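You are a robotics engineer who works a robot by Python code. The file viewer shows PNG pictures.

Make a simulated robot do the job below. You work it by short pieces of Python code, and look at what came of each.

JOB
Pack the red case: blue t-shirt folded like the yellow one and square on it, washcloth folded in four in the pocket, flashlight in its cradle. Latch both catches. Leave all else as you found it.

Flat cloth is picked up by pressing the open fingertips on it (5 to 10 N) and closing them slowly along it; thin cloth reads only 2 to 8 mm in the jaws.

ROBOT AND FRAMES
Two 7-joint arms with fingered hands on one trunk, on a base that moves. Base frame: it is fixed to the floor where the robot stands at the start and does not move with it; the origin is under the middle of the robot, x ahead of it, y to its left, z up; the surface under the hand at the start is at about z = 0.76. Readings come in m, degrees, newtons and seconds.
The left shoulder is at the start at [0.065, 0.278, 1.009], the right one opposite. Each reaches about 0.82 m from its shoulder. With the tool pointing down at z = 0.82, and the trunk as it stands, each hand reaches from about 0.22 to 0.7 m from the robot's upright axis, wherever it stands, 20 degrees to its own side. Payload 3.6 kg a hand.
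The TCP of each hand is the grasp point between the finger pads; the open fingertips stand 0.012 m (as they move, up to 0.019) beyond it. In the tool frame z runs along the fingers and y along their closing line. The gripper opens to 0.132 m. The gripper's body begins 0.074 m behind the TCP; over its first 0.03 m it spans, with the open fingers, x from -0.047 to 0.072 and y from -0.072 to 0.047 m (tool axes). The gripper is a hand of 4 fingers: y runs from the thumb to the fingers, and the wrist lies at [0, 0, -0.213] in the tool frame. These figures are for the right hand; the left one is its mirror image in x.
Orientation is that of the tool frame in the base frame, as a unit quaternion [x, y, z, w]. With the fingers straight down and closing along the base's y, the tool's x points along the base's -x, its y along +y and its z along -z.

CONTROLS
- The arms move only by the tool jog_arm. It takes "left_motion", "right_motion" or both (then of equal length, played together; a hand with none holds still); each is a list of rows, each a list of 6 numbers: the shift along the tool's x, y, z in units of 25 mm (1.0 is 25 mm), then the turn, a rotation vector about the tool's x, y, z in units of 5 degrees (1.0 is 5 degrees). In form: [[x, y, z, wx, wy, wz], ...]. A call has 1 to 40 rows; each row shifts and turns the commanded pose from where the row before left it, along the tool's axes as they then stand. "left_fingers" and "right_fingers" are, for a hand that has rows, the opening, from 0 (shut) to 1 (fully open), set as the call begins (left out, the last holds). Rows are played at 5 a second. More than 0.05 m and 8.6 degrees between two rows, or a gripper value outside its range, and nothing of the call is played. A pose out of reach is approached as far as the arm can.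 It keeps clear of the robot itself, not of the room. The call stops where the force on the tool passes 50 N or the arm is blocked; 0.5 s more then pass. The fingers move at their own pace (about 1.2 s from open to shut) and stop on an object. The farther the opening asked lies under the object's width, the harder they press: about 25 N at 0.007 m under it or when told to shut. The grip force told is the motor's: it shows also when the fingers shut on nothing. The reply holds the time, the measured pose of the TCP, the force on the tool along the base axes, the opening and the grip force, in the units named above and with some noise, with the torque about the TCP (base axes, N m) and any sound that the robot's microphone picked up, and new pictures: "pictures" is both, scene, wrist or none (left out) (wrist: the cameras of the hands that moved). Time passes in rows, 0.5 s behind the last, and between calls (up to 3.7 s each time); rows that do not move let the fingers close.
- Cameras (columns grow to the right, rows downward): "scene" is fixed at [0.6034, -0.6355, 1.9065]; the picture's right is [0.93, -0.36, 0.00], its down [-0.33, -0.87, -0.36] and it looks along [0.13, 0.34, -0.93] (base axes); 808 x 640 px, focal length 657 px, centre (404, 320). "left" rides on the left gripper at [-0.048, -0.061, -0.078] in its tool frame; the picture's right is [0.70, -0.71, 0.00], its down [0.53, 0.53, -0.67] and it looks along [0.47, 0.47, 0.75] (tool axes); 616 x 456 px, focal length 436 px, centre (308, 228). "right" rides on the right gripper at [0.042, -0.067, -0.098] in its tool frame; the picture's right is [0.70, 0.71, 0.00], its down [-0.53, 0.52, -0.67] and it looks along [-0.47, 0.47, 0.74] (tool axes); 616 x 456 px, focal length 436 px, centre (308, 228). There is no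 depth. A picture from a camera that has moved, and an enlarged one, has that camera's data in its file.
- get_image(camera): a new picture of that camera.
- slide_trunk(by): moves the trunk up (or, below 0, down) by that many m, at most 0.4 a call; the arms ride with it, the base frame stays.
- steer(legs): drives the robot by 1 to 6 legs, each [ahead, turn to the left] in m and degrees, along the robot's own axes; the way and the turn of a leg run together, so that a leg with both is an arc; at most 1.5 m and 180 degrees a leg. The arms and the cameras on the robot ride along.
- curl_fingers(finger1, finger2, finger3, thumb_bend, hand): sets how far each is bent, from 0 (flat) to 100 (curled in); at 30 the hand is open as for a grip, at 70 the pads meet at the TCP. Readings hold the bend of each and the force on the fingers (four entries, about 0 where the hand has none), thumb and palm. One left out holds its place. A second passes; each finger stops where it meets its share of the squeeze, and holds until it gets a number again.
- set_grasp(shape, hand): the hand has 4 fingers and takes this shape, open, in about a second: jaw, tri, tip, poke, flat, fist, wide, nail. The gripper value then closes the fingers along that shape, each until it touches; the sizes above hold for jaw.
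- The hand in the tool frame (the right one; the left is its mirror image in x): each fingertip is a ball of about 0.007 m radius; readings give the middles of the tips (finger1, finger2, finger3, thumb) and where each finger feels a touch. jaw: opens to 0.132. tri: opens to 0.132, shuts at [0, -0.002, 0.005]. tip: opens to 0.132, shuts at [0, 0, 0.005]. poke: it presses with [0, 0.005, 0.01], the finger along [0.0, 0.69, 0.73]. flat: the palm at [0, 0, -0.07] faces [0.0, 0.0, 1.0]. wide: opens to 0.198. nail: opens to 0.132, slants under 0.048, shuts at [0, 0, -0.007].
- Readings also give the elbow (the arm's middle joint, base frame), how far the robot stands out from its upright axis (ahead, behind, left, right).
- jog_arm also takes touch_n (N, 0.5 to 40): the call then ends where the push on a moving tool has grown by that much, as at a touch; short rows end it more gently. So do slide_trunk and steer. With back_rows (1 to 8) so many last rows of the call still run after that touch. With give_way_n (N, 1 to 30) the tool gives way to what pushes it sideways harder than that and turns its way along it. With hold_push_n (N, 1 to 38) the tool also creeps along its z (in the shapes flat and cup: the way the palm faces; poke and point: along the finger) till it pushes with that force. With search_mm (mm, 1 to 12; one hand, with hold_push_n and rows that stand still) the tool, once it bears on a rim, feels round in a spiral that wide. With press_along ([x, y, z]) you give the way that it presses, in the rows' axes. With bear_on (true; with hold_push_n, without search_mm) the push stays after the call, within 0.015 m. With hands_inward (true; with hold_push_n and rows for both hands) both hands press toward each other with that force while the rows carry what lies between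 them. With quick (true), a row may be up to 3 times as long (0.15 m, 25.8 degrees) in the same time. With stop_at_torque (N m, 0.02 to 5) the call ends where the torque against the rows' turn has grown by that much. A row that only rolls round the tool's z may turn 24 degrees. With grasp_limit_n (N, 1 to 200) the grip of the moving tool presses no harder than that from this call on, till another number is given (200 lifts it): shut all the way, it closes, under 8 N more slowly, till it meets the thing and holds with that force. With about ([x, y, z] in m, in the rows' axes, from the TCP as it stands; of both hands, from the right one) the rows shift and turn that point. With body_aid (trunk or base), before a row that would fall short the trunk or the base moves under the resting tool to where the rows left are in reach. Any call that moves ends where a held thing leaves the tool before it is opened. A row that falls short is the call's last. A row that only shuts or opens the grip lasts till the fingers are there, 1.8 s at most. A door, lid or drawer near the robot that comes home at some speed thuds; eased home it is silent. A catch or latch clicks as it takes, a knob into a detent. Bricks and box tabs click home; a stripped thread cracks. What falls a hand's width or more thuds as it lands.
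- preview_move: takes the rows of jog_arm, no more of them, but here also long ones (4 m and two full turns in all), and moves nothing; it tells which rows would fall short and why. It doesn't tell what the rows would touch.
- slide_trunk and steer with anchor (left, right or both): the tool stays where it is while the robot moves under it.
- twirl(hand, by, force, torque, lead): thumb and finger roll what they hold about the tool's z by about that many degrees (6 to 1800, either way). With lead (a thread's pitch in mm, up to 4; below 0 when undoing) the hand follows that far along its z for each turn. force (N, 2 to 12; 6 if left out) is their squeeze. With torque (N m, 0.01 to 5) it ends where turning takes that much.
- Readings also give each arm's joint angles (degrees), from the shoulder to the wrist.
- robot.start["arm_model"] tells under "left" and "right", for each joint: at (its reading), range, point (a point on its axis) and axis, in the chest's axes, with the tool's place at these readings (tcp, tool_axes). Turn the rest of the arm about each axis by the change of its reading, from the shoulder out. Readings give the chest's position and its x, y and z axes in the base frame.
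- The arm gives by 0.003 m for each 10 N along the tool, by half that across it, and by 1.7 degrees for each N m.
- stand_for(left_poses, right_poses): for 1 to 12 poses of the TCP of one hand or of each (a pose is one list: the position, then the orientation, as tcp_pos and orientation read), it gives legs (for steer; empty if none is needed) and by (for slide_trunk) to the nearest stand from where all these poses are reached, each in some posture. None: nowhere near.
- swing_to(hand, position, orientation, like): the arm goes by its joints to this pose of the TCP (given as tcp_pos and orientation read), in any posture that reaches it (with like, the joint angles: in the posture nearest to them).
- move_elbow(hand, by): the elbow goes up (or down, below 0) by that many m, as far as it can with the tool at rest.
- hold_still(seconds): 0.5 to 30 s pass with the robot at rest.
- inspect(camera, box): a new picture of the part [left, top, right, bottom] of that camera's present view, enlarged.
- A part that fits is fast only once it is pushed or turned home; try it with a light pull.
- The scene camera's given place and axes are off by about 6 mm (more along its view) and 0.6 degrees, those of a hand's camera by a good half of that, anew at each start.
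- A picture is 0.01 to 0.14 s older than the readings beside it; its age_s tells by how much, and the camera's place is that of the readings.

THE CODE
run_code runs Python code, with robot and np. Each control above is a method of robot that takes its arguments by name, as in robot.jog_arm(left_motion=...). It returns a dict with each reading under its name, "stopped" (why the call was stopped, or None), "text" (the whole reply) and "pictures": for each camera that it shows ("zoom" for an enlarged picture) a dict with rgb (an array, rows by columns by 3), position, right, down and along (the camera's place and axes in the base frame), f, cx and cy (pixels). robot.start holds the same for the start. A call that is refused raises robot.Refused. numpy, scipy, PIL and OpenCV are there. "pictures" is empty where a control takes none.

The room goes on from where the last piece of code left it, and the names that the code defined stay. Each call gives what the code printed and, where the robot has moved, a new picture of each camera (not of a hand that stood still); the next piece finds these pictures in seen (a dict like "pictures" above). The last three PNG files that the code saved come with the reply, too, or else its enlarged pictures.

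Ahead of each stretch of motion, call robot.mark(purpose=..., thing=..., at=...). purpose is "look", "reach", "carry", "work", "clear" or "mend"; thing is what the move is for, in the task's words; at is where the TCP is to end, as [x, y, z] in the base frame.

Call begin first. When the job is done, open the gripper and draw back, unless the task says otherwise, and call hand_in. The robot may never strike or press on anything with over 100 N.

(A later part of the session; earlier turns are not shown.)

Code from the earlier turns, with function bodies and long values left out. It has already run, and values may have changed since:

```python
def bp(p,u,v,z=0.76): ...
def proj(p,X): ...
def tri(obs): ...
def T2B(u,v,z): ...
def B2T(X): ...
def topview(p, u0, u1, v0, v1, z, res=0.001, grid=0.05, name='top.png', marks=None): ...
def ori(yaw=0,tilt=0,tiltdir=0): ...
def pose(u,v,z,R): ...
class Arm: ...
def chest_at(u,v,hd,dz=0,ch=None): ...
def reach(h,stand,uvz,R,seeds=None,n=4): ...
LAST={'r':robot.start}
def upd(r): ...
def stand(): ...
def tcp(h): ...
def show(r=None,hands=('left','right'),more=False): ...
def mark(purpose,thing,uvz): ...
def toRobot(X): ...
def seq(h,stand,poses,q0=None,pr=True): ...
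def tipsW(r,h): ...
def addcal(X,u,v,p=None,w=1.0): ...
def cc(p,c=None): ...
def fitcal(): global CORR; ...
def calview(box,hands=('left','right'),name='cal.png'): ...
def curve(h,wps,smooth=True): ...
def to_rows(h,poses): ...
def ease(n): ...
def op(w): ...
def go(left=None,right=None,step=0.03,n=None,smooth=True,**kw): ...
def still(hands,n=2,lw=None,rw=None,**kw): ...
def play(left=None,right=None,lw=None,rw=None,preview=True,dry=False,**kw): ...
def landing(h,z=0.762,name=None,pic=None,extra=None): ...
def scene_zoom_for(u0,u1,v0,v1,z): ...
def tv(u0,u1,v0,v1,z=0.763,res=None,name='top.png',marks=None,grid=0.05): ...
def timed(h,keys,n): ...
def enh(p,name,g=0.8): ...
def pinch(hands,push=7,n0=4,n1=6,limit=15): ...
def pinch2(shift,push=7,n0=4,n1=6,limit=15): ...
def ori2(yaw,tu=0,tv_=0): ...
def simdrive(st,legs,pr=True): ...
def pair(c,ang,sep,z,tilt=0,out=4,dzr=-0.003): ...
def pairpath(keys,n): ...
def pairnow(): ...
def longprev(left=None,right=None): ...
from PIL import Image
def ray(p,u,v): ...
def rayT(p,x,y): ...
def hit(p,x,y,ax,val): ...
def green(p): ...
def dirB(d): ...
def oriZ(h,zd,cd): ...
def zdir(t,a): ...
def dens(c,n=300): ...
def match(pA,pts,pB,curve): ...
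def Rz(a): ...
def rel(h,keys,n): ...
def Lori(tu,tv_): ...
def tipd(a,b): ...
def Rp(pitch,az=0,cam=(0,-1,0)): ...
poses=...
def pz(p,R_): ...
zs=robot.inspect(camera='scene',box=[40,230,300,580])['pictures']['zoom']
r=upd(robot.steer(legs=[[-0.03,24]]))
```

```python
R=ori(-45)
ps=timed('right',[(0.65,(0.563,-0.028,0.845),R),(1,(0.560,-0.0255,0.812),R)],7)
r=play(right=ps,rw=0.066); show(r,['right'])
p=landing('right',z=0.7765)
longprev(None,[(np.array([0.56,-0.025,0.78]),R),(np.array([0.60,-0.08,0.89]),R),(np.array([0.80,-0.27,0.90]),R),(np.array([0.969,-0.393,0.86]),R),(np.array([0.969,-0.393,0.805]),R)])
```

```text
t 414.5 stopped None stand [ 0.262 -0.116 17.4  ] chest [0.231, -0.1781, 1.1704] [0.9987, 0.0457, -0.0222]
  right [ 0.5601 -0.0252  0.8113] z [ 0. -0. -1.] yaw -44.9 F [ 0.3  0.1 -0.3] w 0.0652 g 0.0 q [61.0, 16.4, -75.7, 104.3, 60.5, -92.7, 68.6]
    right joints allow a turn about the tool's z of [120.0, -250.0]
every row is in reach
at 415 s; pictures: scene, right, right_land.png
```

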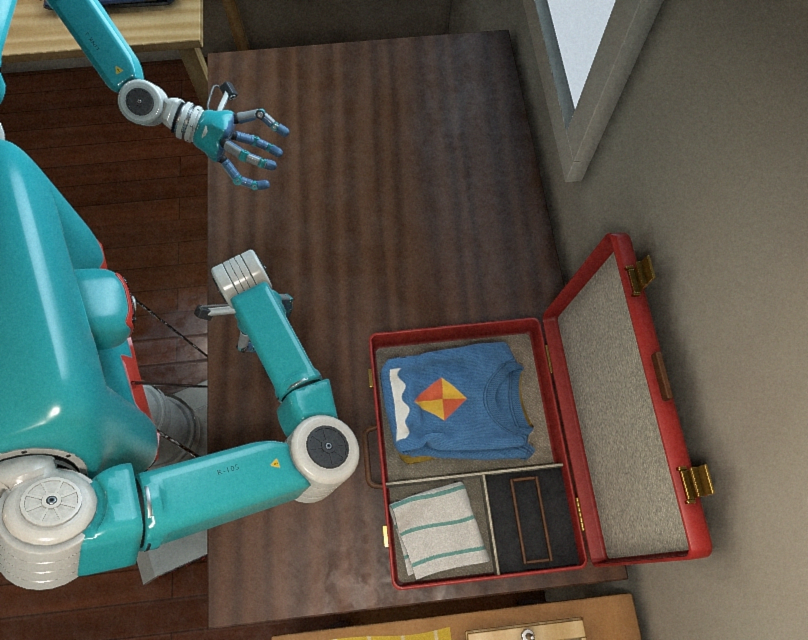

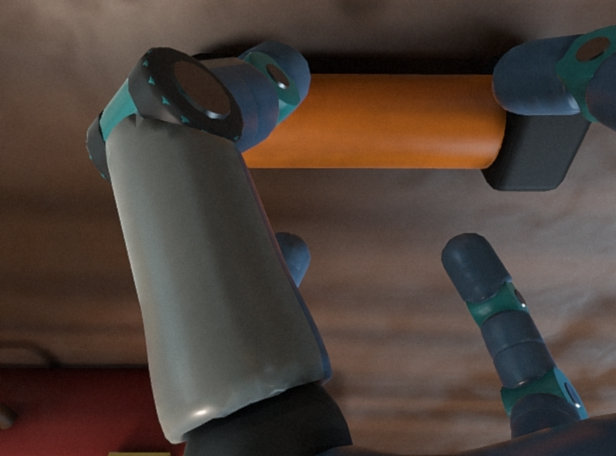

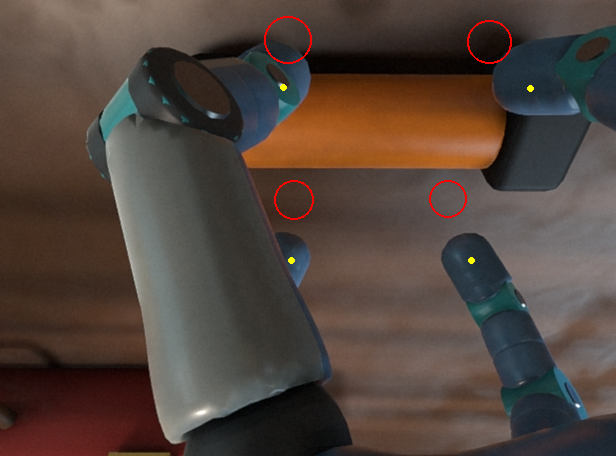

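```python
r=play(right=[(np.array([0.560,-0.0255,z_]),R) for z_ in (0.798,0.787,0.781)]); show(r,['right'])
r=still(['right'],1,rw=0,grasp_limit_n=15); show(r,['right'],more=True)
pg=robot.get_image(camera='right')['pictures']['right']; Image.fromarray(pg['rgb']).save('r0.png'); G0=tcp('right')
```

```text
t 415.6 stopped None stand [ 0.262 -0.116 17.4  ] chest [0.2312, -0.1782, 1.1704] [0.9987, 0.0456, -0.0224]
  right [ 0.5603 -0.0257  0.7812] z [ 0.  0. -1.] yaw -44.9 F [ 0.2 -0.4 -0.4] w 0.0652 g 0.1 q [58.6, 15.8, -78.2, 101.2, 57.4, -89.5, 66.9]
    right joints allow a turn about the tool's z of [130.0, -250.0]
t 416.9 stopped None stand [ 0.262 -0.116 17.4  ] chest [0.2313, -0.1782, 1.1704] [0.9987, 0.0456, -0.0224]
  right [ 0.5605 -0.026   0.781 ] z [ 0.  0. -1.] yaw -44.9 F [ 0.  -0.1 -0.3] w 0.0416 g 15.0 q [58.6, 15.9, -78.2, 101.2, 57.4, -89.5, 66.9]
     bend [58.0, 58.0, 58.0, 57.0] ff [5.6, 5.3, 4.8, 0.0, 4.4, 0.0] tips [[0.0263, 0.0008, 0.004], [0.0, 0.027, 0.0047], [-0.0266, 0.0004, 0.0054], [-0.0004, -0.026, 0.0044]] elbow [ 0.644 -0.303  1.014]
    left_mean force [2.34, 1.0, 0.73]
    right_mean force [-0.28, -0.11, -0.38]
    right_touch [[0.0233, 0.0038, 0.0035], [0.0028, 0.0238, 0.0037], [-0.0237, -0.0035, 0.0037], [-0.003, -0.0233, 0.0046]]
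    right joints allow a turn about the tool's z of [130.0, -250.0]
at 417 s; pictures: scene, right, r0.png
```

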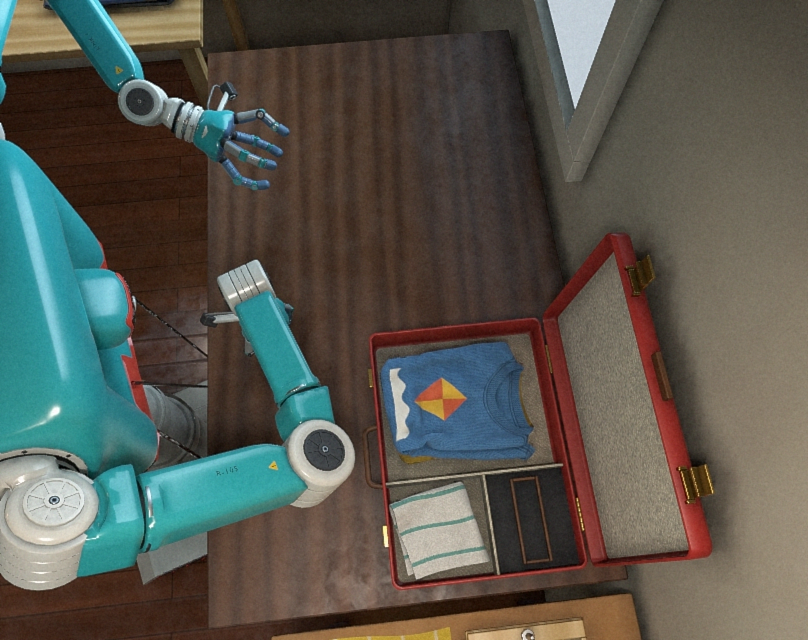

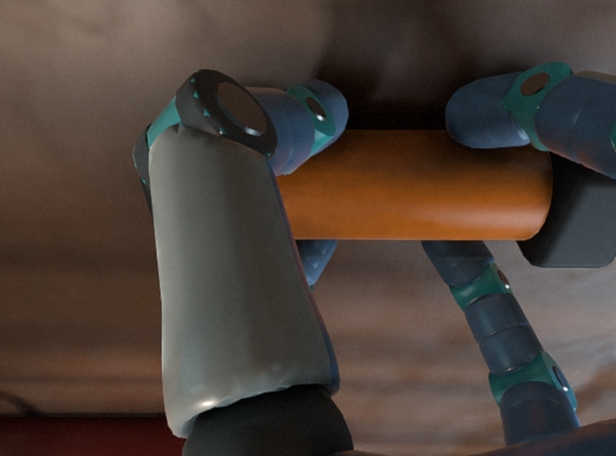

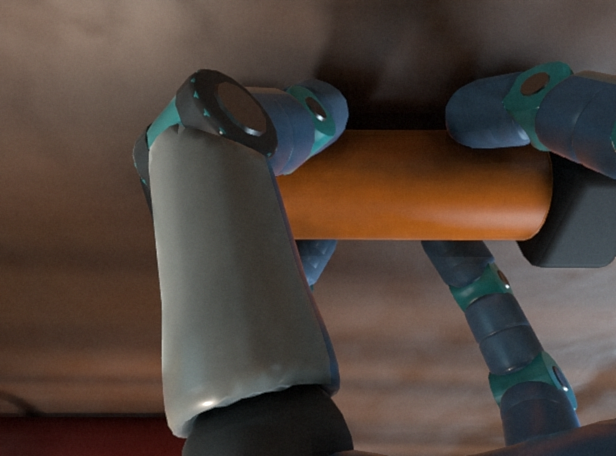

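```python
zc=robot.inspect(camera='scene',box=[475,465,595,575])['pictures']['zoom']; SC=cc(zc); enh(zc,'a.png')
mark('carry','flashlight',(0.969,-0.393,0.805))
ps=timed('right',[(0.16,(0.567,-0.033,0.845),R),(0.36,(0.66,-0.125,0.895),R),(0.75,(0.85,-0.315,0.90),R),(1,(0.925,-0.39,0.872),R)],19)
r=play(right=ps); show(r,['right'],more=True)
pr=robot.get_image(camera='right')['pictures']['right']; enh(pr,'r0.png')
```

```text
t 421.2 stopped None stand [ 0.262 -0.116 17.4  ] chest [0.2314, -0.1783, 1.1707] [0.9987, 0.0458, -0.0224]
  right [ 0.9241 -0.3906  0.87  ] z [-0.01  0.   -1.  ] yaw -44.9 F [ 0.   0.  -1.5] w 0.0416 g 14.7 q [59.1, 58.6, -56.9, 61.1, 81.5, -83.8, -15.4]
     bend [59.0, 59.0, 59.0, 58.0] ff [14.9, 14.6, 14.1, 0.0, 13.7, 0.1] tips [[0.0252, -0.0006, 0.005], [0.0, 0.0261, 0.0048], [-0.0264, 0.0001, 0.004], [0.0003, -0.0252, 0.0042]] elbow [ 0.662 -0.507  1.122]
    right_touch [[0.0223, 0.0034, 0.0038], [0.0026, 0.0234, 0.0047], [-0.0227, -0.0031, 0.0043], [-0.0031, -0.0227, 0.0037]]
    right joints allow a turn about the tool's z of [190.0, -150.0]
at 421 s; pictures: scene, right, a.png, r0.png
```

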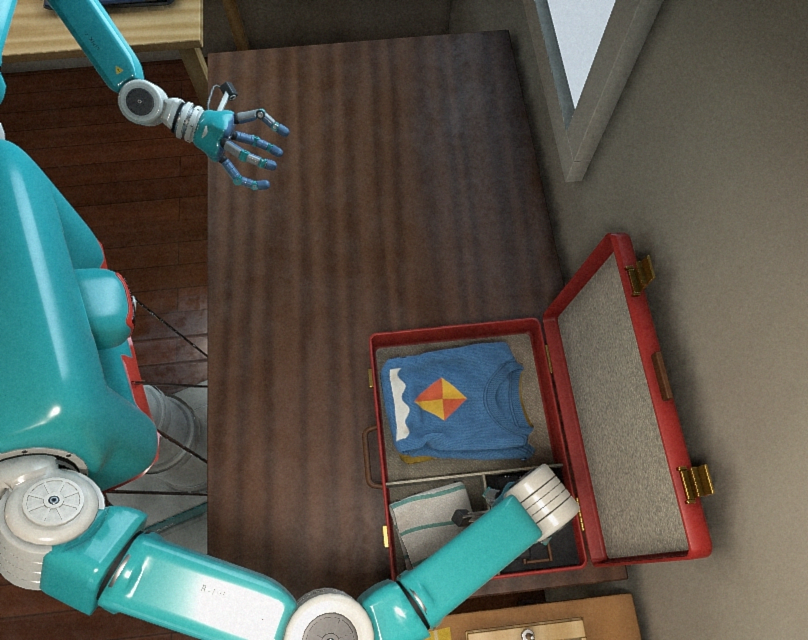

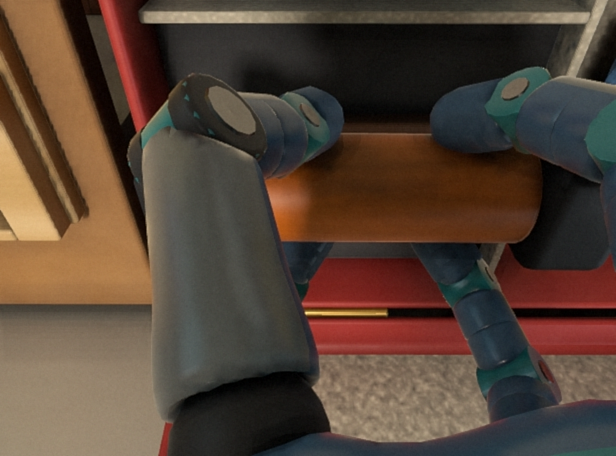

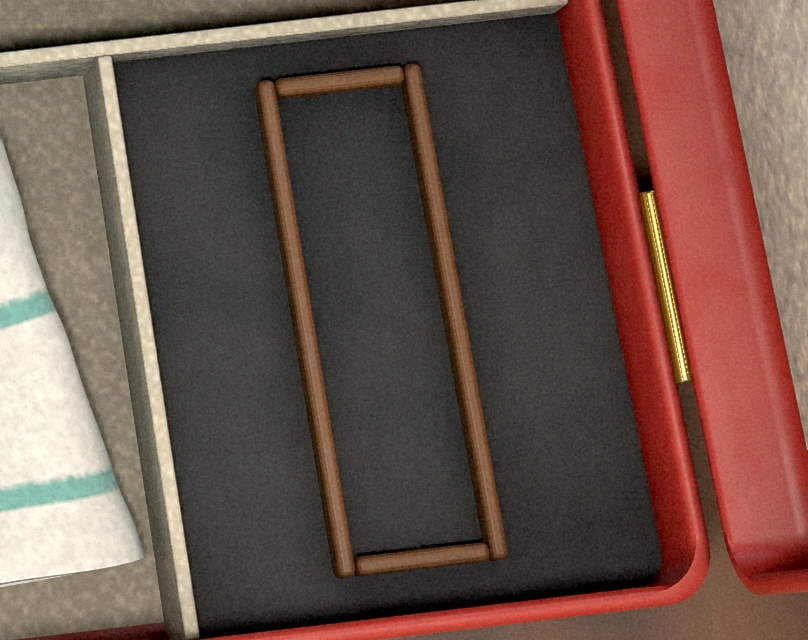

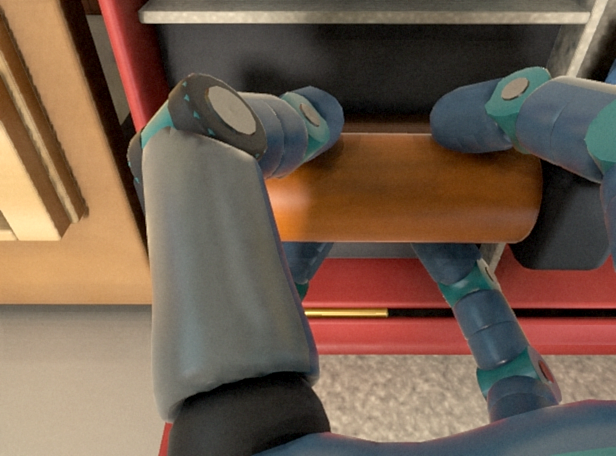

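```python
for nm,a,b in [('divider -v end',(188,636),(141,14)),('divider +v end',(104,59),(588,13)),('hinge +v',(647,192),(388,313))]:
    X,e=tri([(SC,*a),(pr,*b)]); print(nm,B2T(X).round(4),np.round(e,4),'| scene at z', hit(SC,*a,2,B2T(X)[2]).round(4),'right',hit(pr,*b,2,B2T(X)[2]).round(4))
for z_ in (0.785,0.795,0.805):
    c=[hit(SC,x,y,2,z_) for x,y in [(277,97),(404,86),(483,541),(355,553)]]
    print(z_,'inner corners',np.round(c,4)[:,:2].tolist(),'centre',np.mean(c,0).round(4),'near rail edge in right view',hit(pr,390,123,2,z_).round(4),'scene',hit(SC,294,330,2,z_).round(4))
T,_=tcp('right')
print('barrel end',(hit(pr,543,185,2,T[2]-0.005+0.011)-T).round(4),' at grasp',(hit(pg,553,185,2,G0[0][2]-0.005+0.011)-G0[0]).round(4))
print('barrel edges',(hit(pr,390,133,2,T[2]-0.005-0.008)-T).round(4),(hit(pr,390,242,2,T[2]-0.005+0.009)-T).round(4))
```

```text
divider -v end [ 0.9009 -0.4707  0.7938] [0.0005 0.0005] | scene at z [ 0.9013 -0.4705  0.7938] right [ 0.9004 -0.4708  0.7938]
divider +v end [ 0.9004 -0.316   0.7995] [0.0015 0.0015] | scene at z [ 0.9019 -0.3164  0.7995] right [ 0.899  -0.3157  0.7995]
hinge +v [ 1.0435 -0.3702  0.8158] [0.0009 0.0009] | scene at z [ 1.0436 -0.3711  0.8158] right [ 1.0433 -0.3693  0.8158]
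0.785 inner corners [[0.9517, -0.3306], [0.9885, -0.3316], [0.9875, -0.4555], [0.9518, -0.4546]] centre [ 0.9699 -0.3931  0.785 ] near rail edge in right view [ 0.948  -0.3755  0.785 ] scene [ 0.9453 -0.3946  0.785 ]
0.795 inner corners [[0.9498, -0.3318], [0.9864, -0.3328], [0.9854, -0.4556], [0.95, -0.4547]] centre [ 0.9679 -0.3937  0.795 ] near rail edge in right view [ 0.9427 -0.3775  0.795 ] scene [ 0.9436 -0.3952  0.795 ]
0.805 inner corners [[0.948, -0.333], [0.9843, -0.334], [0.9832, -0.4556], [0.9482, -0.4547]] centre [ 0.9659 -0.3943  0.805 ] near rail edge in right view [ 0.9373 -0.3796  0.805 ] scene [ 0.9418 -0.3958  0.805 ]
barrel end [-0.0082  0.0346  0.006 ]  at grasp [-0.0086  0.0337  0.006 ]
barrel edges [-0.0115  0.0007 -0.013 ] [0.0121 0.0012 0.004 ]
at 421 s; pictures: none, as the robot has not moved
```

```python
ps=timed('right',[(0.55,(0.958,-0.390,0.858),R),(1,(0.968,-0.390,0.832),R)],5)
r=play(right=ps); show(r,['right'])
pr2=robot.get_image(camera='right')['pictures']['right']; enh(pr2,'r0.png')
zs=robot.inspect(camera='scene',box=[475,465,595,575])['pictures']['zoom']; enh(zs,'a.png')
```

```text
t 422.6 stopped None stand [ 0.262 -0.116 17.4  ] chest [0.2314, -0.1784, 1.1707] [0.9987, 0.0459, -0.0225]
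  right [ 0.9679 -0.3903  0.8316] z [ 0. -0. -1.] yaw -45.4 F [-0.3  0.2 -1.5] w 0.0416 g 15.8 q [64.5, 43.7, -57.8, 29.5, 79.2, -79.2, -31.2]
    right_touch [[0.0222, 0.0024, 0.0039], [0.0029, 0.0232, 0.0042], [-0.0229, -0.0031, 0.0031], [-0.0035, -0.023, 0.0039]]
    right joints allow a turn about the tool's z of [200.0, -140.0]
at 423 s; pictures: scene, right, r0.png, a.png
```

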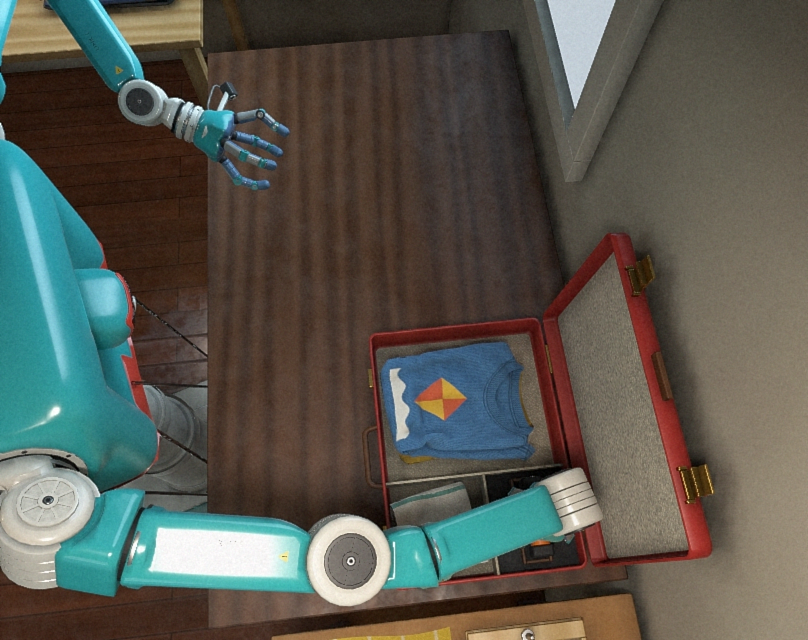

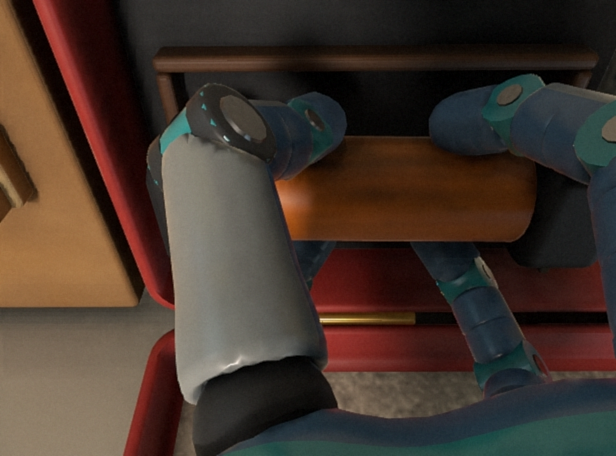

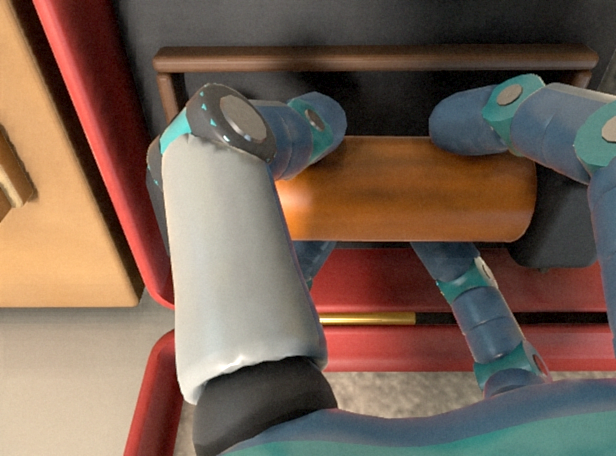

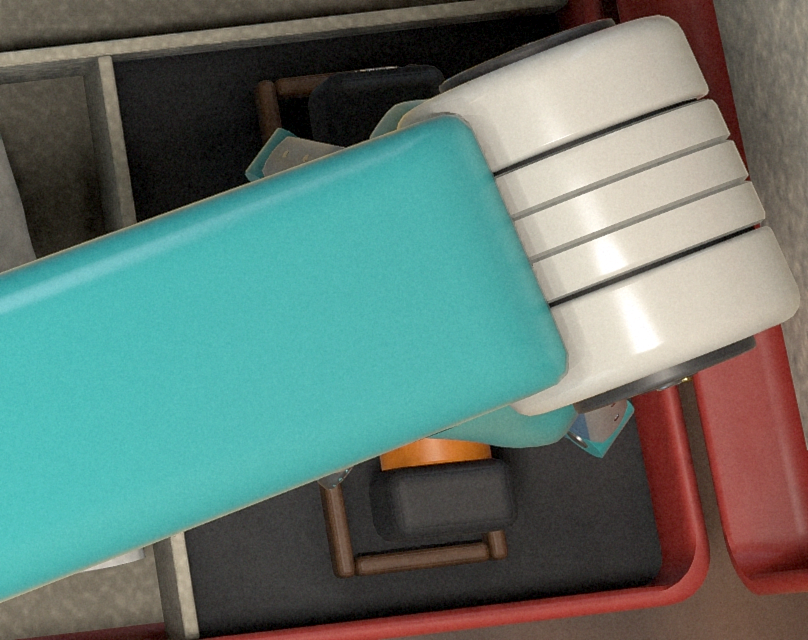

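```python
print(tcp('right'), stand())
r1=robot.get_image(camera='right'); r2=robot.get_image(camera='left'); r3=robot.get_image(camera='scene')
from PIL import Image
Image.fromarray(r1['pictures']['right']['rgb']).save('a.png')
Image.fromarray(r2['pictures']['left']['rgb']).save('b.png')
Image.fromarray(r3['pictures']['scene']['rgb']).save('c.png')
```

```text
(array([ 0.9679, -0.3903,  0.8316]), Rotation.from_matrix(array([[-0.4985,  0.8669,  0.0017],
                            [ 0.8669,  0.4985, -0.001 ],
                            [-0.0017,  0.001 , -1.    ]]))) [ 0.2617 -0.1159 17.4   ]
at 423 s; pictures: a.png, b.png, c.png
```

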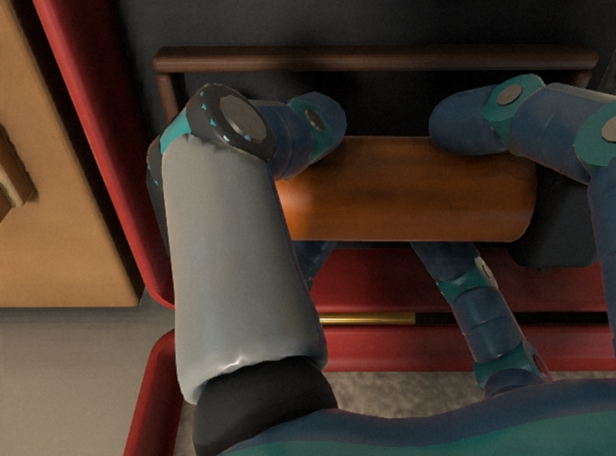

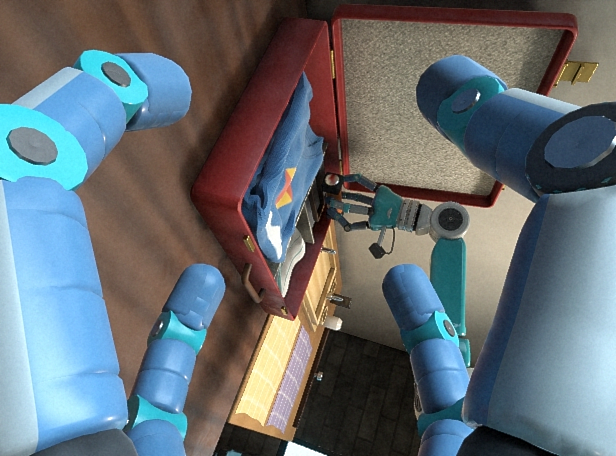

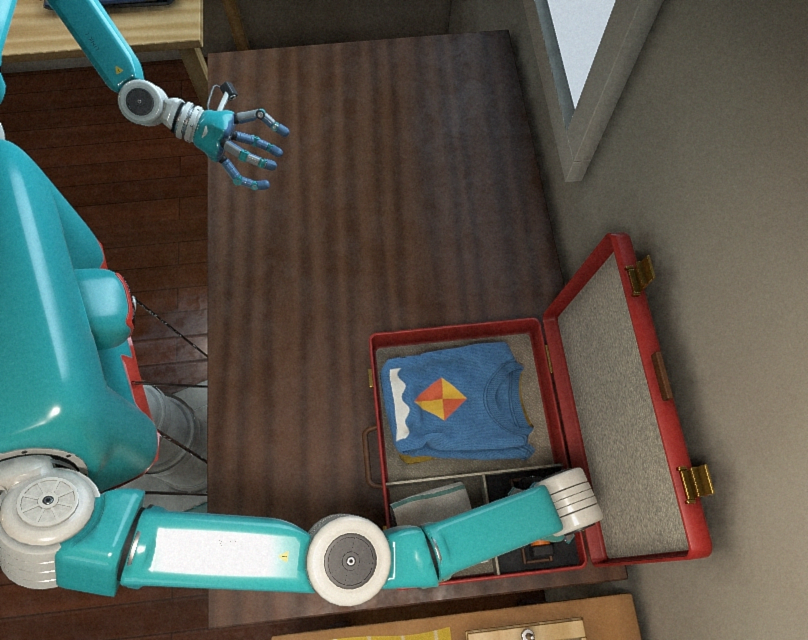

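```python
p=r1['pictures']['right']
for nm,(x,y) in dict(railL=(158,58),railR=(597,57),rail_inL=(178,72),rail_inR=(578,70)).items():
    print(nm,[np.round(hit(p,x,y,2,z),4) for z in (0.793,0.80)])
for nm,(x,y) in dict(body_near=(400,137),body_far=(400,241),capL=(147,170),headR=(590,250),bodyR=(537,190)).items():
    print(nm,[np.round(hit(p,x,y,2,z),4) for z in (0.826,)])
z=robot.inspect(camera='left',box=[290,150,400,250]); Image.fromarray(z['pictures']['zoom']['rgb']).save('a.png')
z=robot.inspect(camera='scene',box=[480,460,610,590]); Image.fromarray(z['pictures']['zoom']['rgb']).save('b.png')
print(tipsW(LAST['r'],'right'))
```

```text
railL [array([ 0.9437, -0.4569,  0.793 ]), array([ 0.9411, -0.4545,  0.8   ])]
railR [array([ 0.945 , -0.3251,  0.793 ]), array([ 0.9423, -0.3296,  0.8   ])]
rail_inL [array([ 0.9481, -0.4518,  0.793 ]), array([ 0.9452, -0.4497,  0.8   ])]
rail_inR [array([ 0.9489, -0.3292,  0.793 ]), array([ 0.946 , -0.3335,  0.8   ])]
body_near [array([ 0.9522, -0.3883,  0.826 ])]
body_far [array([ 0.9892, -0.3836,  0.826 ])]
capL [array([ 0.9616, -0.4558,  0.826 ])]
headR [array([ 0.9938, -0.3224,  0.826 ])]
bodyR [array([ 0.9697, -0.3475,  0.826 ])]
[[ 0.8241 -0.6016  0.8266]
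 [ 0.8598 -0.6101  0.8268]
 [ 0.8505 -0.6459  0.8276]
 [ 0.8152 -0.6354  0.8274]]
at 423 s; pictures: a.png, b.png
```

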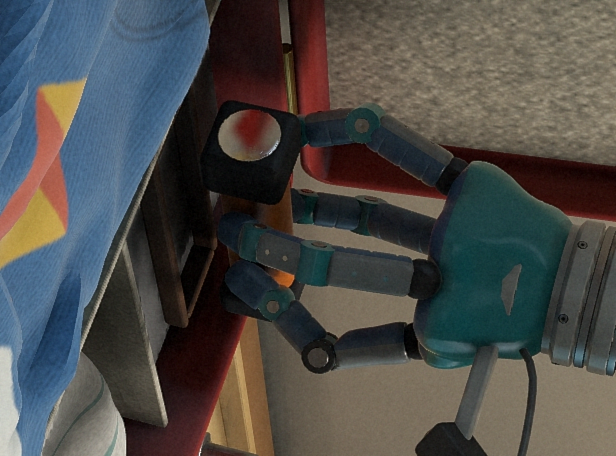

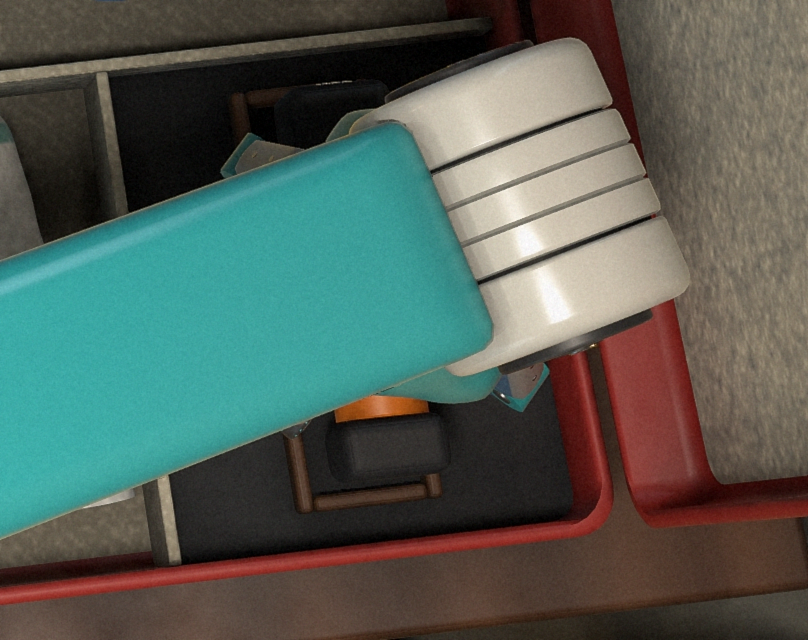

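```python
zs=cc(z['pictures']['zoom'])
print('cam right',B2T(np.array(p['position'])))
for nm,(x,y) in dict(outer_nearR=(298,511),outer_farR=(441,496),inner_nearR=(312,492),inner_farR=(425,478),outer_nearL=(230,94),inner_nearL=(247,106)).items():
    print(nm,[np.round(hit(zs,x,y,2,zz),4) for zz in (0.785,0.793,0.80)])
for nm,(x,y) in dict(cap_nearR=(330,455),cap_farR=(448,445),cap_end=(392,482),cap_endtop=(392,447),head_end=(330,83),head_near=(275,110),body_n=(336,412),body_f=(428,405)).items():
    print(nm,[np.round(hit(zs,x,y,2,zz),4) for zz in (0.812,0.826,0.841)])
for nm,(x,y) in dict(capL=(147,170),headR=(590,250)).items():
    print(nm,[np.round(hit(p,x,y,2,zz),4) for zz in (0.826,0.835,0.841)])
print('tri near -v corner',[ (np.round(B2T(X),4),e) for X,e in [tri([(p,154,50),(zs,298,511)])]])
print('tri near +v corner',[ (np.round(B2T(X),4),e) for X,e in [tri([(p,599,50),(zs,230,94)])]])
im=p['rgb'].astype(float)/255
Image.fromarray((np.clip(im**0.55,0,1)*255).astype('uint8')).resize((1232,912),Image.LANCZOS).save('a.png')
im=zs['rgb'].astype(float)/255
Image.fromarray((np.clip(im**0.55,0,1)*255).astype('uint8')).save('b.png')
```

```text
cam right [ 0.8944 -0.4112  0.9247]
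outer_nearR [array([ 0.9459, -0.4596,  0.785 ]), array([ 0.9445, -0.4597,  0.793 ]), array([ 0.9432, -0.4597,  0.8   ])]
outer_farR [array([ 0.993 , -0.4603,  0.785 ]), array([ 0.9913, -0.4603,  0.793 ]), array([ 0.9897, -0.4603,  0.8   ])]
inner_nearR [array([ 0.9514, -0.4544,  0.785 ]), array([ 0.95  , -0.4545,  0.793 ]), array([ 0.9487, -0.4545,  0.8   ])]
inner_farR [array([ 0.9889, -0.4543,  0.785 ]), array([ 0.9872, -0.4543,  0.793 ]), array([ 0.9857, -0.4544,  0.8   ])]
outer_nearL [array([ 0.9465, -0.3258,  0.785 ]), array([ 0.9451, -0.3268,  0.793 ]), array([ 0.9439, -0.3276,  0.8   ])]
inner_nearL [array([ 0.9516, -0.3304,  0.785 ]), array([ 0.9501, -0.3313,  0.793 ]), array([ 0.9489, -0.3322,  0.8   ])]
cap_nearR [array([ 0.9542, -0.4443,  0.812 ]), array([ 0.9516, -0.4445,  0.826 ]), array([ 0.9488, -0.4447,  0.841 ])]
cap_farR [array([ 0.9923, -0.4455,  0.812 ]), array([ 0.9892, -0.4457,  0.826 ]), array([ 0.9858, -0.4459,  0.841 ])]
cap_end [array([ 0.9724, -0.4545,  0.812 ]), array([ 0.9695, -0.4546,  0.826 ]), array([ 0.9665, -0.4547,  0.841 ])]
cap_endtop [array([ 0.9744, -0.4441,  0.812 ]), array([ 0.9715, -0.4443,  0.826 ]), array([ 0.9684, -0.4446,  0.841 ])]
head_end [array([ 0.9754, -0.3292,  0.812 ]), array([ 0.9725, -0.3309,  0.826 ]), array([ 0.9694, -0.3327,  0.841 ])]
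head_near [array([ 0.9557, -0.3359,  0.812 ]), array([ 0.953 , -0.3375,  0.826 ]), array([ 0.9502, -0.3392,  0.841 ])]
body_n [array([ 0.9585, -0.4317,  0.812 ]), array([ 0.9558, -0.432 ,  0.826 ]), array([ 0.9529, -0.4325,  0.841 ])]
body_f [array([ 0.9883, -0.4329,  0.812 ]), array([ 0.9852, -0.4332,  0.826 ]), array([ 0.9819, -0.4336,  0.841 ])]
capL [array([ 0.9616, -0.4558,  0.826 ]), array([ 0.9555, -0.4517,  0.835 ]), array([ 0.9514, -0.449 ,  0.841 ])]
headR [array([ 0.9938, -0.3224,  0.826 ]), array([ 0.9848, -0.3305,  0.835 ]), array([ 0.9787, -0.3359,  0.841 ])]
tri near -v corner [(array([ 0.9451, -0.46  ,  0.7849]), [np.float64(0.0008884878418390791), np.float64(0.0008884878418388516)])]
tri near +v corner [(array([ 0.9437, -0.3265,  0.7943]), [np.float64(0.0012713796963311499), np.float64(0.0012713796963309757)])]
at 423 s; pictures: a.png, b.png
```

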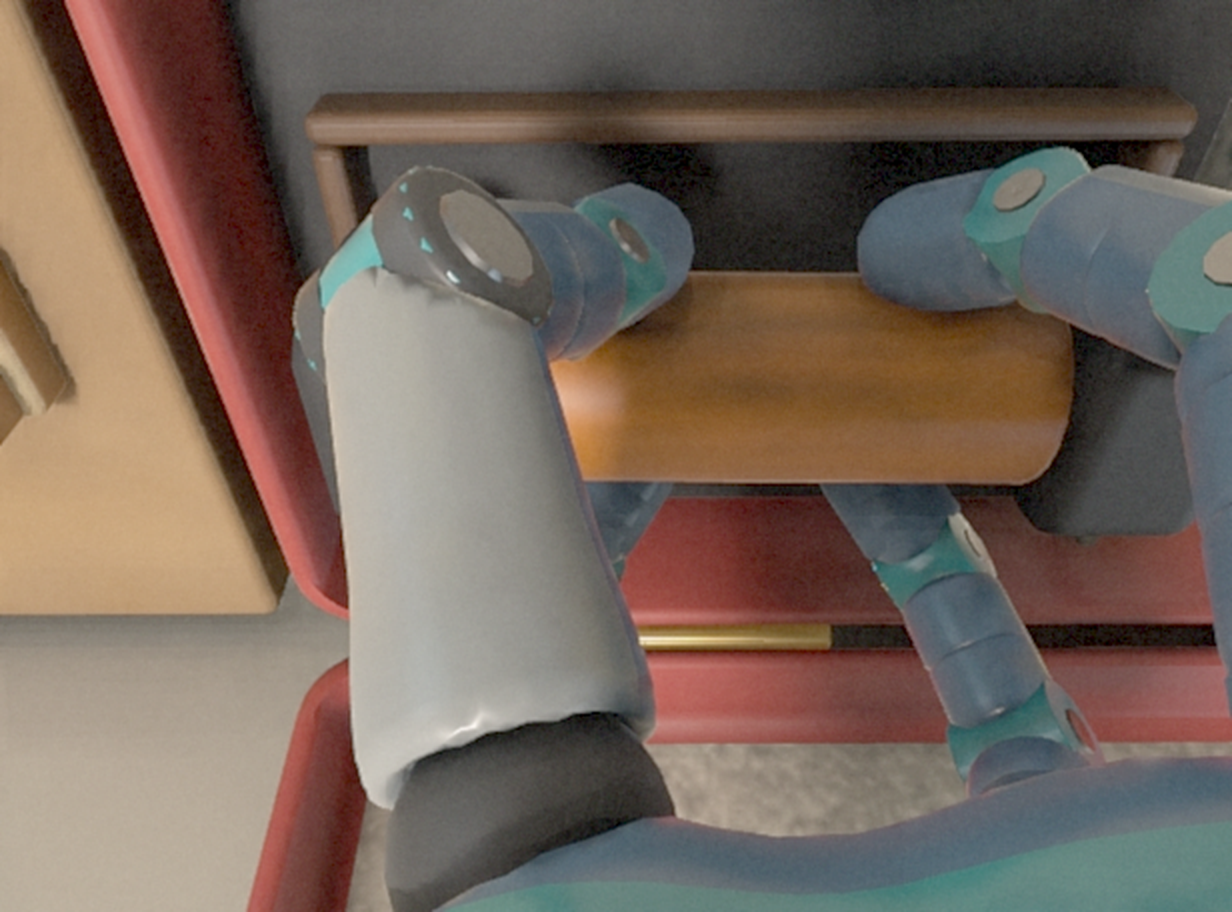

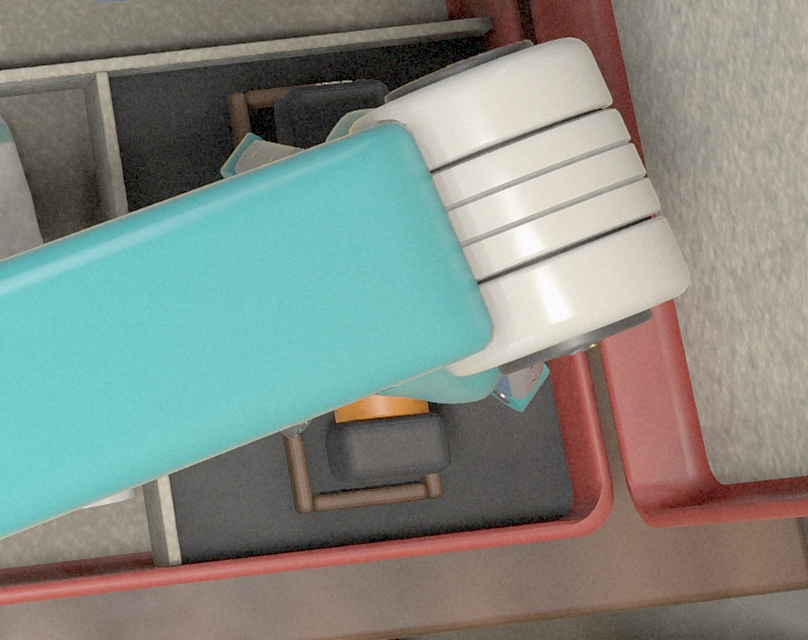

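```python
mark('carry','flashlight',(0.967,-0.391,0.80))
P0,R0_=tcp('right')
rows=[(np.array([0.9672,-0.3910,zz]),ori(-45)) for zz in (0.825,0.818,0.813,0.809,0.805,0.802,0.799,0.796,0.793)]
r=play(right=rows,touch_n=3)
show(r,('right',),more=True)
```

```text
t 424.0 stopped stopped in row 4 (right hand): the force on the tool changed by as much as was asked; the commanded pose now lies on the row's line, as far along as the tool got stand [ 0.262 -0.116 17.4  ] chest [0.2313, -0.1782, 1.1707] [0.9987, 0.0459, -0.0223]
  right [ 0.9669 -0.3906  0.818 ] z [ 0. -0. -1.] yaw -44.9 F [-0.2 -0.3 -0.1] w 0.0416 g 15.4 q [64.1, 42.0, -57.6, 26.5, 78.9, -77.7, -33.2]
     bend [59.0, 59.0, 59.0, 58.0] ff [15.6, 14.6, 15.1, 0.0, 14.5, 0.0] tips [[0.0252, -0.0006, 0.005], [0.0, 0.0261, 0.0048], [-0.0264, 0.0001, 0.004], [0.0003, -0.0252, 0.0042]] elbow [ 0.685 -0.42   1.099]
    right_touch [[0.0218, 0.0029, 0.004], [0.003, 0.0229, 0.0045], [-0.0224, -0.0031, 0.0049], [-0.003, -0.0233, 0.0038]]
    right joints allow a turn about the tool's z of [200.0, -140.0]
    stopped in row 4 (right hand) the force on the tool changed by as much as was asked; the commanded pose now lies on the row's line, as far along as the tool got
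at 424 s; pictures: scene, right
```

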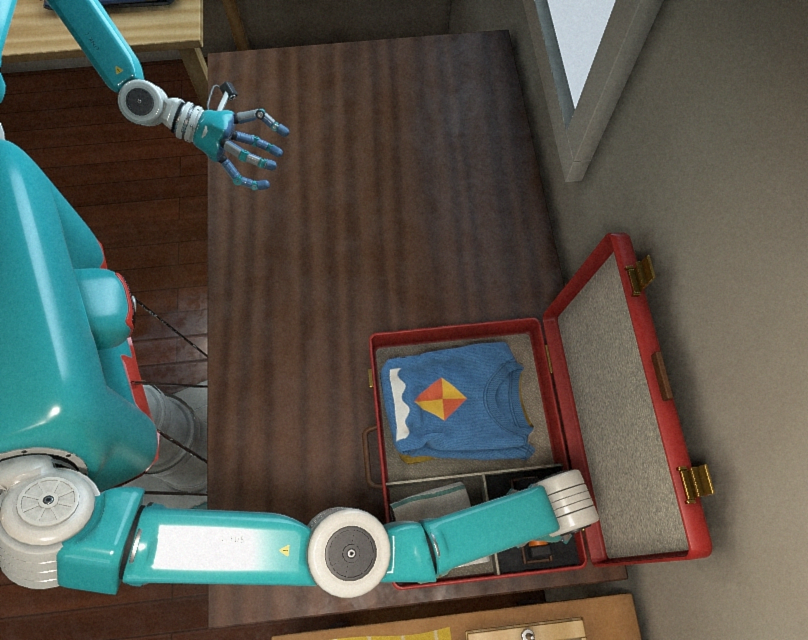

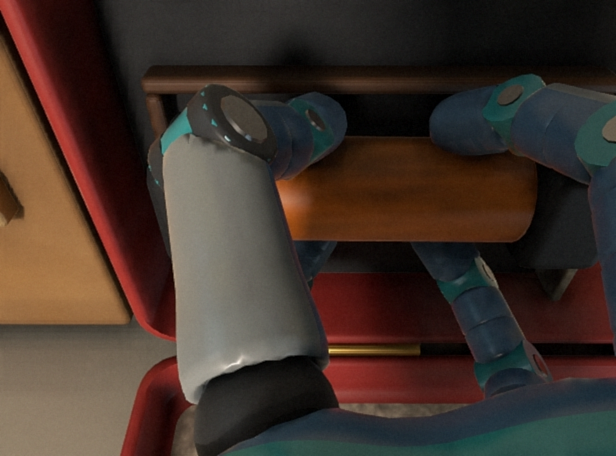

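```python
print(r['text'])
z2=robot.inspect(camera='left',box=[300,160,375,235]); zl=z2['pictures']['zoom']
im=zl['rgb'].astype(float)/255
Image.fromarray((np.clip(im**0.5,0,1)*255).astype('uint8')).resize((1232,912),Image.LANCZOS).save('a.png')
z3=robot.inspect(camera='scene',box=[490,470,600,580]); zs2=cc(z3['pictures']['zoom'])
im=zs2['rgb'].astype(float)/255
Image.fromarray((np.clip(im**0.55,0,1)*255).astype('uint8')).save('b.png')
p2=seen['right']
print(tri([(p,154,50),(p2,144,68)]))
```

```text
clock: 424.0
left_tcp_pos: [0.6411, 0.058, 0.98]
left_orientation: [0.625, -0.529, 0.572, -0.048]
left_contact_force: [2.0, 1.0, 0.9]
left_torque: [0.04, 0.13, -0.24]
left_gripper_width: 0.0796
left_grip_force: 0.1
left_shape: jaw
left_bend: [46.0, 46.0, 46.0, 46.0]
left_finger forces: [0.1, 0.1, 0.0, 0.1, 0.1, 0.0]
left_fingertips: [[-0.0461, 0.0001, 0.0063], [0.0004, 0.0477, 0.0052], [0.0469, 0.0003, 0.0051], [-0.0003, -0.0477, 0.0051]]
left_joint angles: [76.9, 85.3, -110.6, 138.9, -39.1, -35.4, -14.2]
left_elbow: [0.3811, 0.3869, 1.225]
right_tcp_pos: [0.8361, -0.6232, 0.818]
right_orientation: [0.497, 0.868, -0.001, 0.001]
right_contact_force: [-0.3, -0.2, -0.1]
right_torque: [0.1, -0.01, 0.0]
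right_gripper_width: 0.0416
right_grip_force: 15.4
right_shape: jaw
right_bend: [59.0, 59.0, 59.0, 58.0]
right_finger forces: [15.6, 14.6, 15.1, 0.0, 14.5, 0.0]
right_fingertips: [[0.0252, -0.0006, 0.005], [0.0, 0.0261, 0.0048], [-0.0264, 0.0001, 0.004], [0.0003, -0.0252, 0.0042]]
right_touch: [[0.0218, 0.0029, 0.004], [0.003, 0.0229, 0.0045], [-0.0224, -0.0031, 0.0049], [-0.003, -0.0233, 0.0038]]
right_joint angles: [64.1, 42.0, -57.6, 26.5, 78.9, -77.7, -33.2]
right_elbow: [0.556, -0.5801, 1.099]
right joints allow a turn about the tool's z of: [200.0, -140.0]
trunk travel left (down, up): [-0.448, 0.228]
robot x, y, heading: [0.2237, -0.1785, 2.7]
stands out: [0.65, 0.26, 0.63, 0.53]
chest position: [0.2313, -0.1782, 1.1707]
chest axes: [[0.9987, 0.0459, -0.0223], [-0.0459, 0.9989, 0.0], [0.0223, 0.0011, 0.9998]]
stopped in row 4 (right hand): the force on the tool changed by as much as was asked; the commanded pose now lies on the row's line, as far along as the tool got
(array([ 0.7972, -0.6862,  0.782 ]), [np.float64(0.0001045490320795067), np.float64(0.00010454903207958987)])
at 424 s; pictures: a.png, b.png
```

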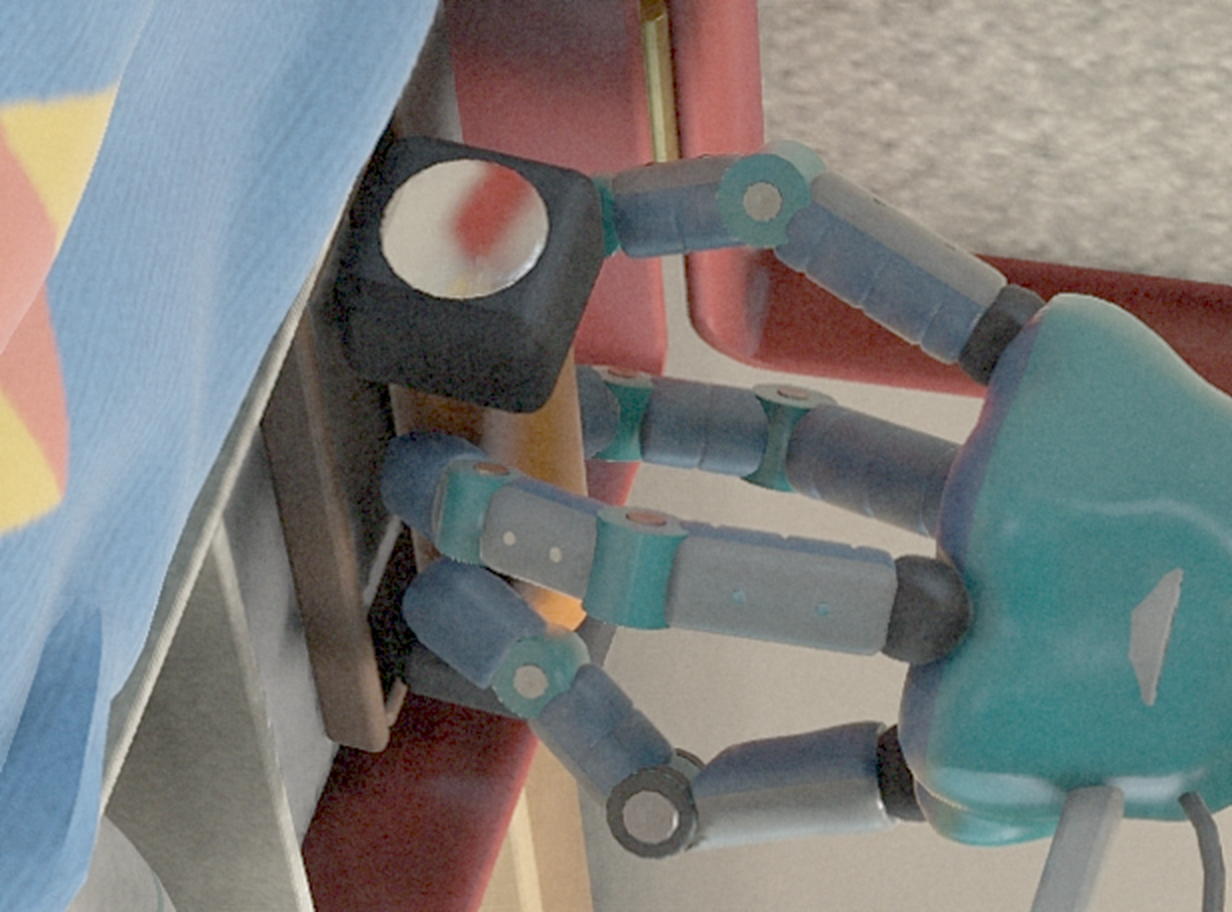

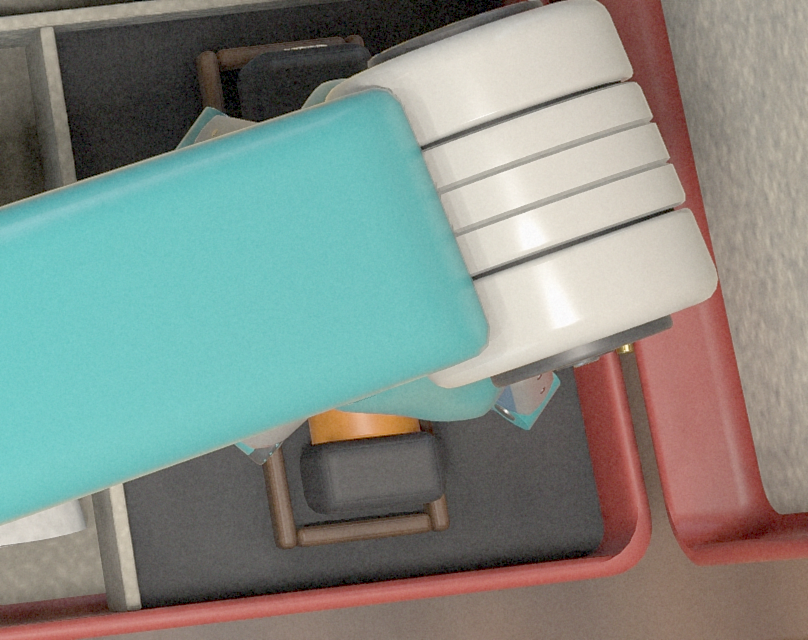

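```python
rows=[(np.array([0.9675,-0.3912,zz]),ori(-45)) for zz in (0.814,0.810,0.807,0.804,0.801,0.798,0.795,0.792,0.789,0.786,0.783)]
r=play(right=rows,touch_n=4.5)
show(r,('right',),more=True)
z2=robot.inspect(camera='left',box=[300,160,375,235]); zl=z2['pictures']['zoom']
im=zl['rgb'].astype(float)/255
Image.fromarray((np.clip(im**0.5,0,1)*255).astype('uint8')).save('a.png')
z3=robot.inspect(camera='scene',box=[490,470,600,580]); zs2=cc(z3['pictures']['zoom'])
im=zs2['rgb'].astype(float)/255
Image.fromarray((np.clip(im**0.55,0,1)*255).astype('uint8')).save('b.png')
```

```text
PREVIEW: right hand would fall short: row 7, 10 (row 7: the arm is stretched; short by 0.004 m and 0.0 degrees; the last pose is in reach with the trunk moved by -0.05 m; with body_aid the robot looks for a place from which the rows are in reach)
right fingertips at the last pose, as now bent (base frame): [[0.824, -0.603, 0.778], [0.859, -0.611, 0.779], [0.85, -0.647, 0.779], [0.815, -0.637, 0.779]]
Traceback (most recent call last):
  File "code194", line 3, in <module>
    r=play(right=rows,touch_n=4.5)
  File "code18", line 12, in play
    print('PREVIEW:',pv['text']); raise RuntimeError('preview')
                                  ^^^^^^^^^^^^^^^^^^^^^^^^^^^^^
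RuntimeError: preview
at 424 s; pictures: scene
```

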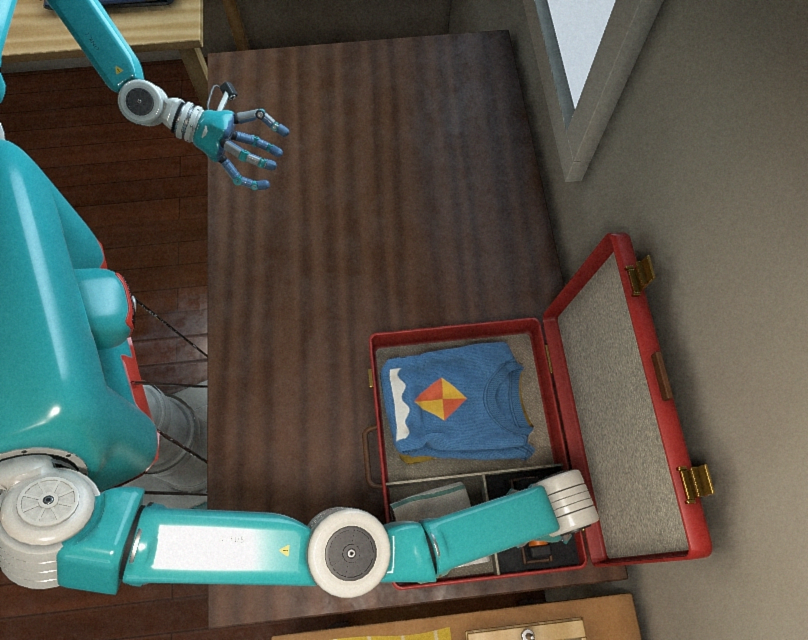

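```python
r=robot.slide_trunk(by=-0.03,touch_n=4); upd(r)
show(r,('right',),more=True)
z2=robot.inspect(camera='left',box=[290,150,380,240]); zl=z2['pictures']['zoom']
im=zl['rgb'].astype(float)/255
Image.fromarray((np.clip(im**0.5,0,1)*255).astype('uint8')).save('a.png')
z3=robot.inspect(camera='scene',box=[490,470,600,580]); zs2=cc(z3['pictures']['zoom'])
im=zs2['rgb'].astype(float)/255
Image.fromarray((np.clip(im**0.55,0,1)*255).astype('uint8')).save('b.png')
```

```text
t 424.9 stopped the force on the tool changed by as much as was asked; the commanded pose is now the measured one stand [ 0.262 -0.116 17.4  ] chest [0.2311, -0.178, 1.1708] [0.9987, 0.0459, -0.0221]
  right [ 0.9671 -0.3911  0.8179] z [ 0. -0. -1.] yaw -45.0 F [-0.5 -0.3  0.3] w 0.0416 g 15.5 q [64.3, 41.8, -58.3, 25.7, 79.5, -77.5, -33.7]
     bend [59.0, 59.0, 59.0, 58.0] ff [15.6, 14.8, 14.7, 0.0, 14.6, 0.0] tips [[0.026, -0.0002, 0.0041], [0.0, 0.0261, 0.0048], [-0.0264, 0.0001, 0.004], [0.0003, -0.0252, 0.0042]] elbow [ 0.686 -0.419  1.1  ]
    right_touch [[0.0217, 0.0029, 0.0034], [0.003, 0.023, 0.0049], [-0.0229, -0.0028, 0.0039], [-0.0024, -0.0227, 0.0043]]
at 425 s; pictures: scene, a.png, b.png
```

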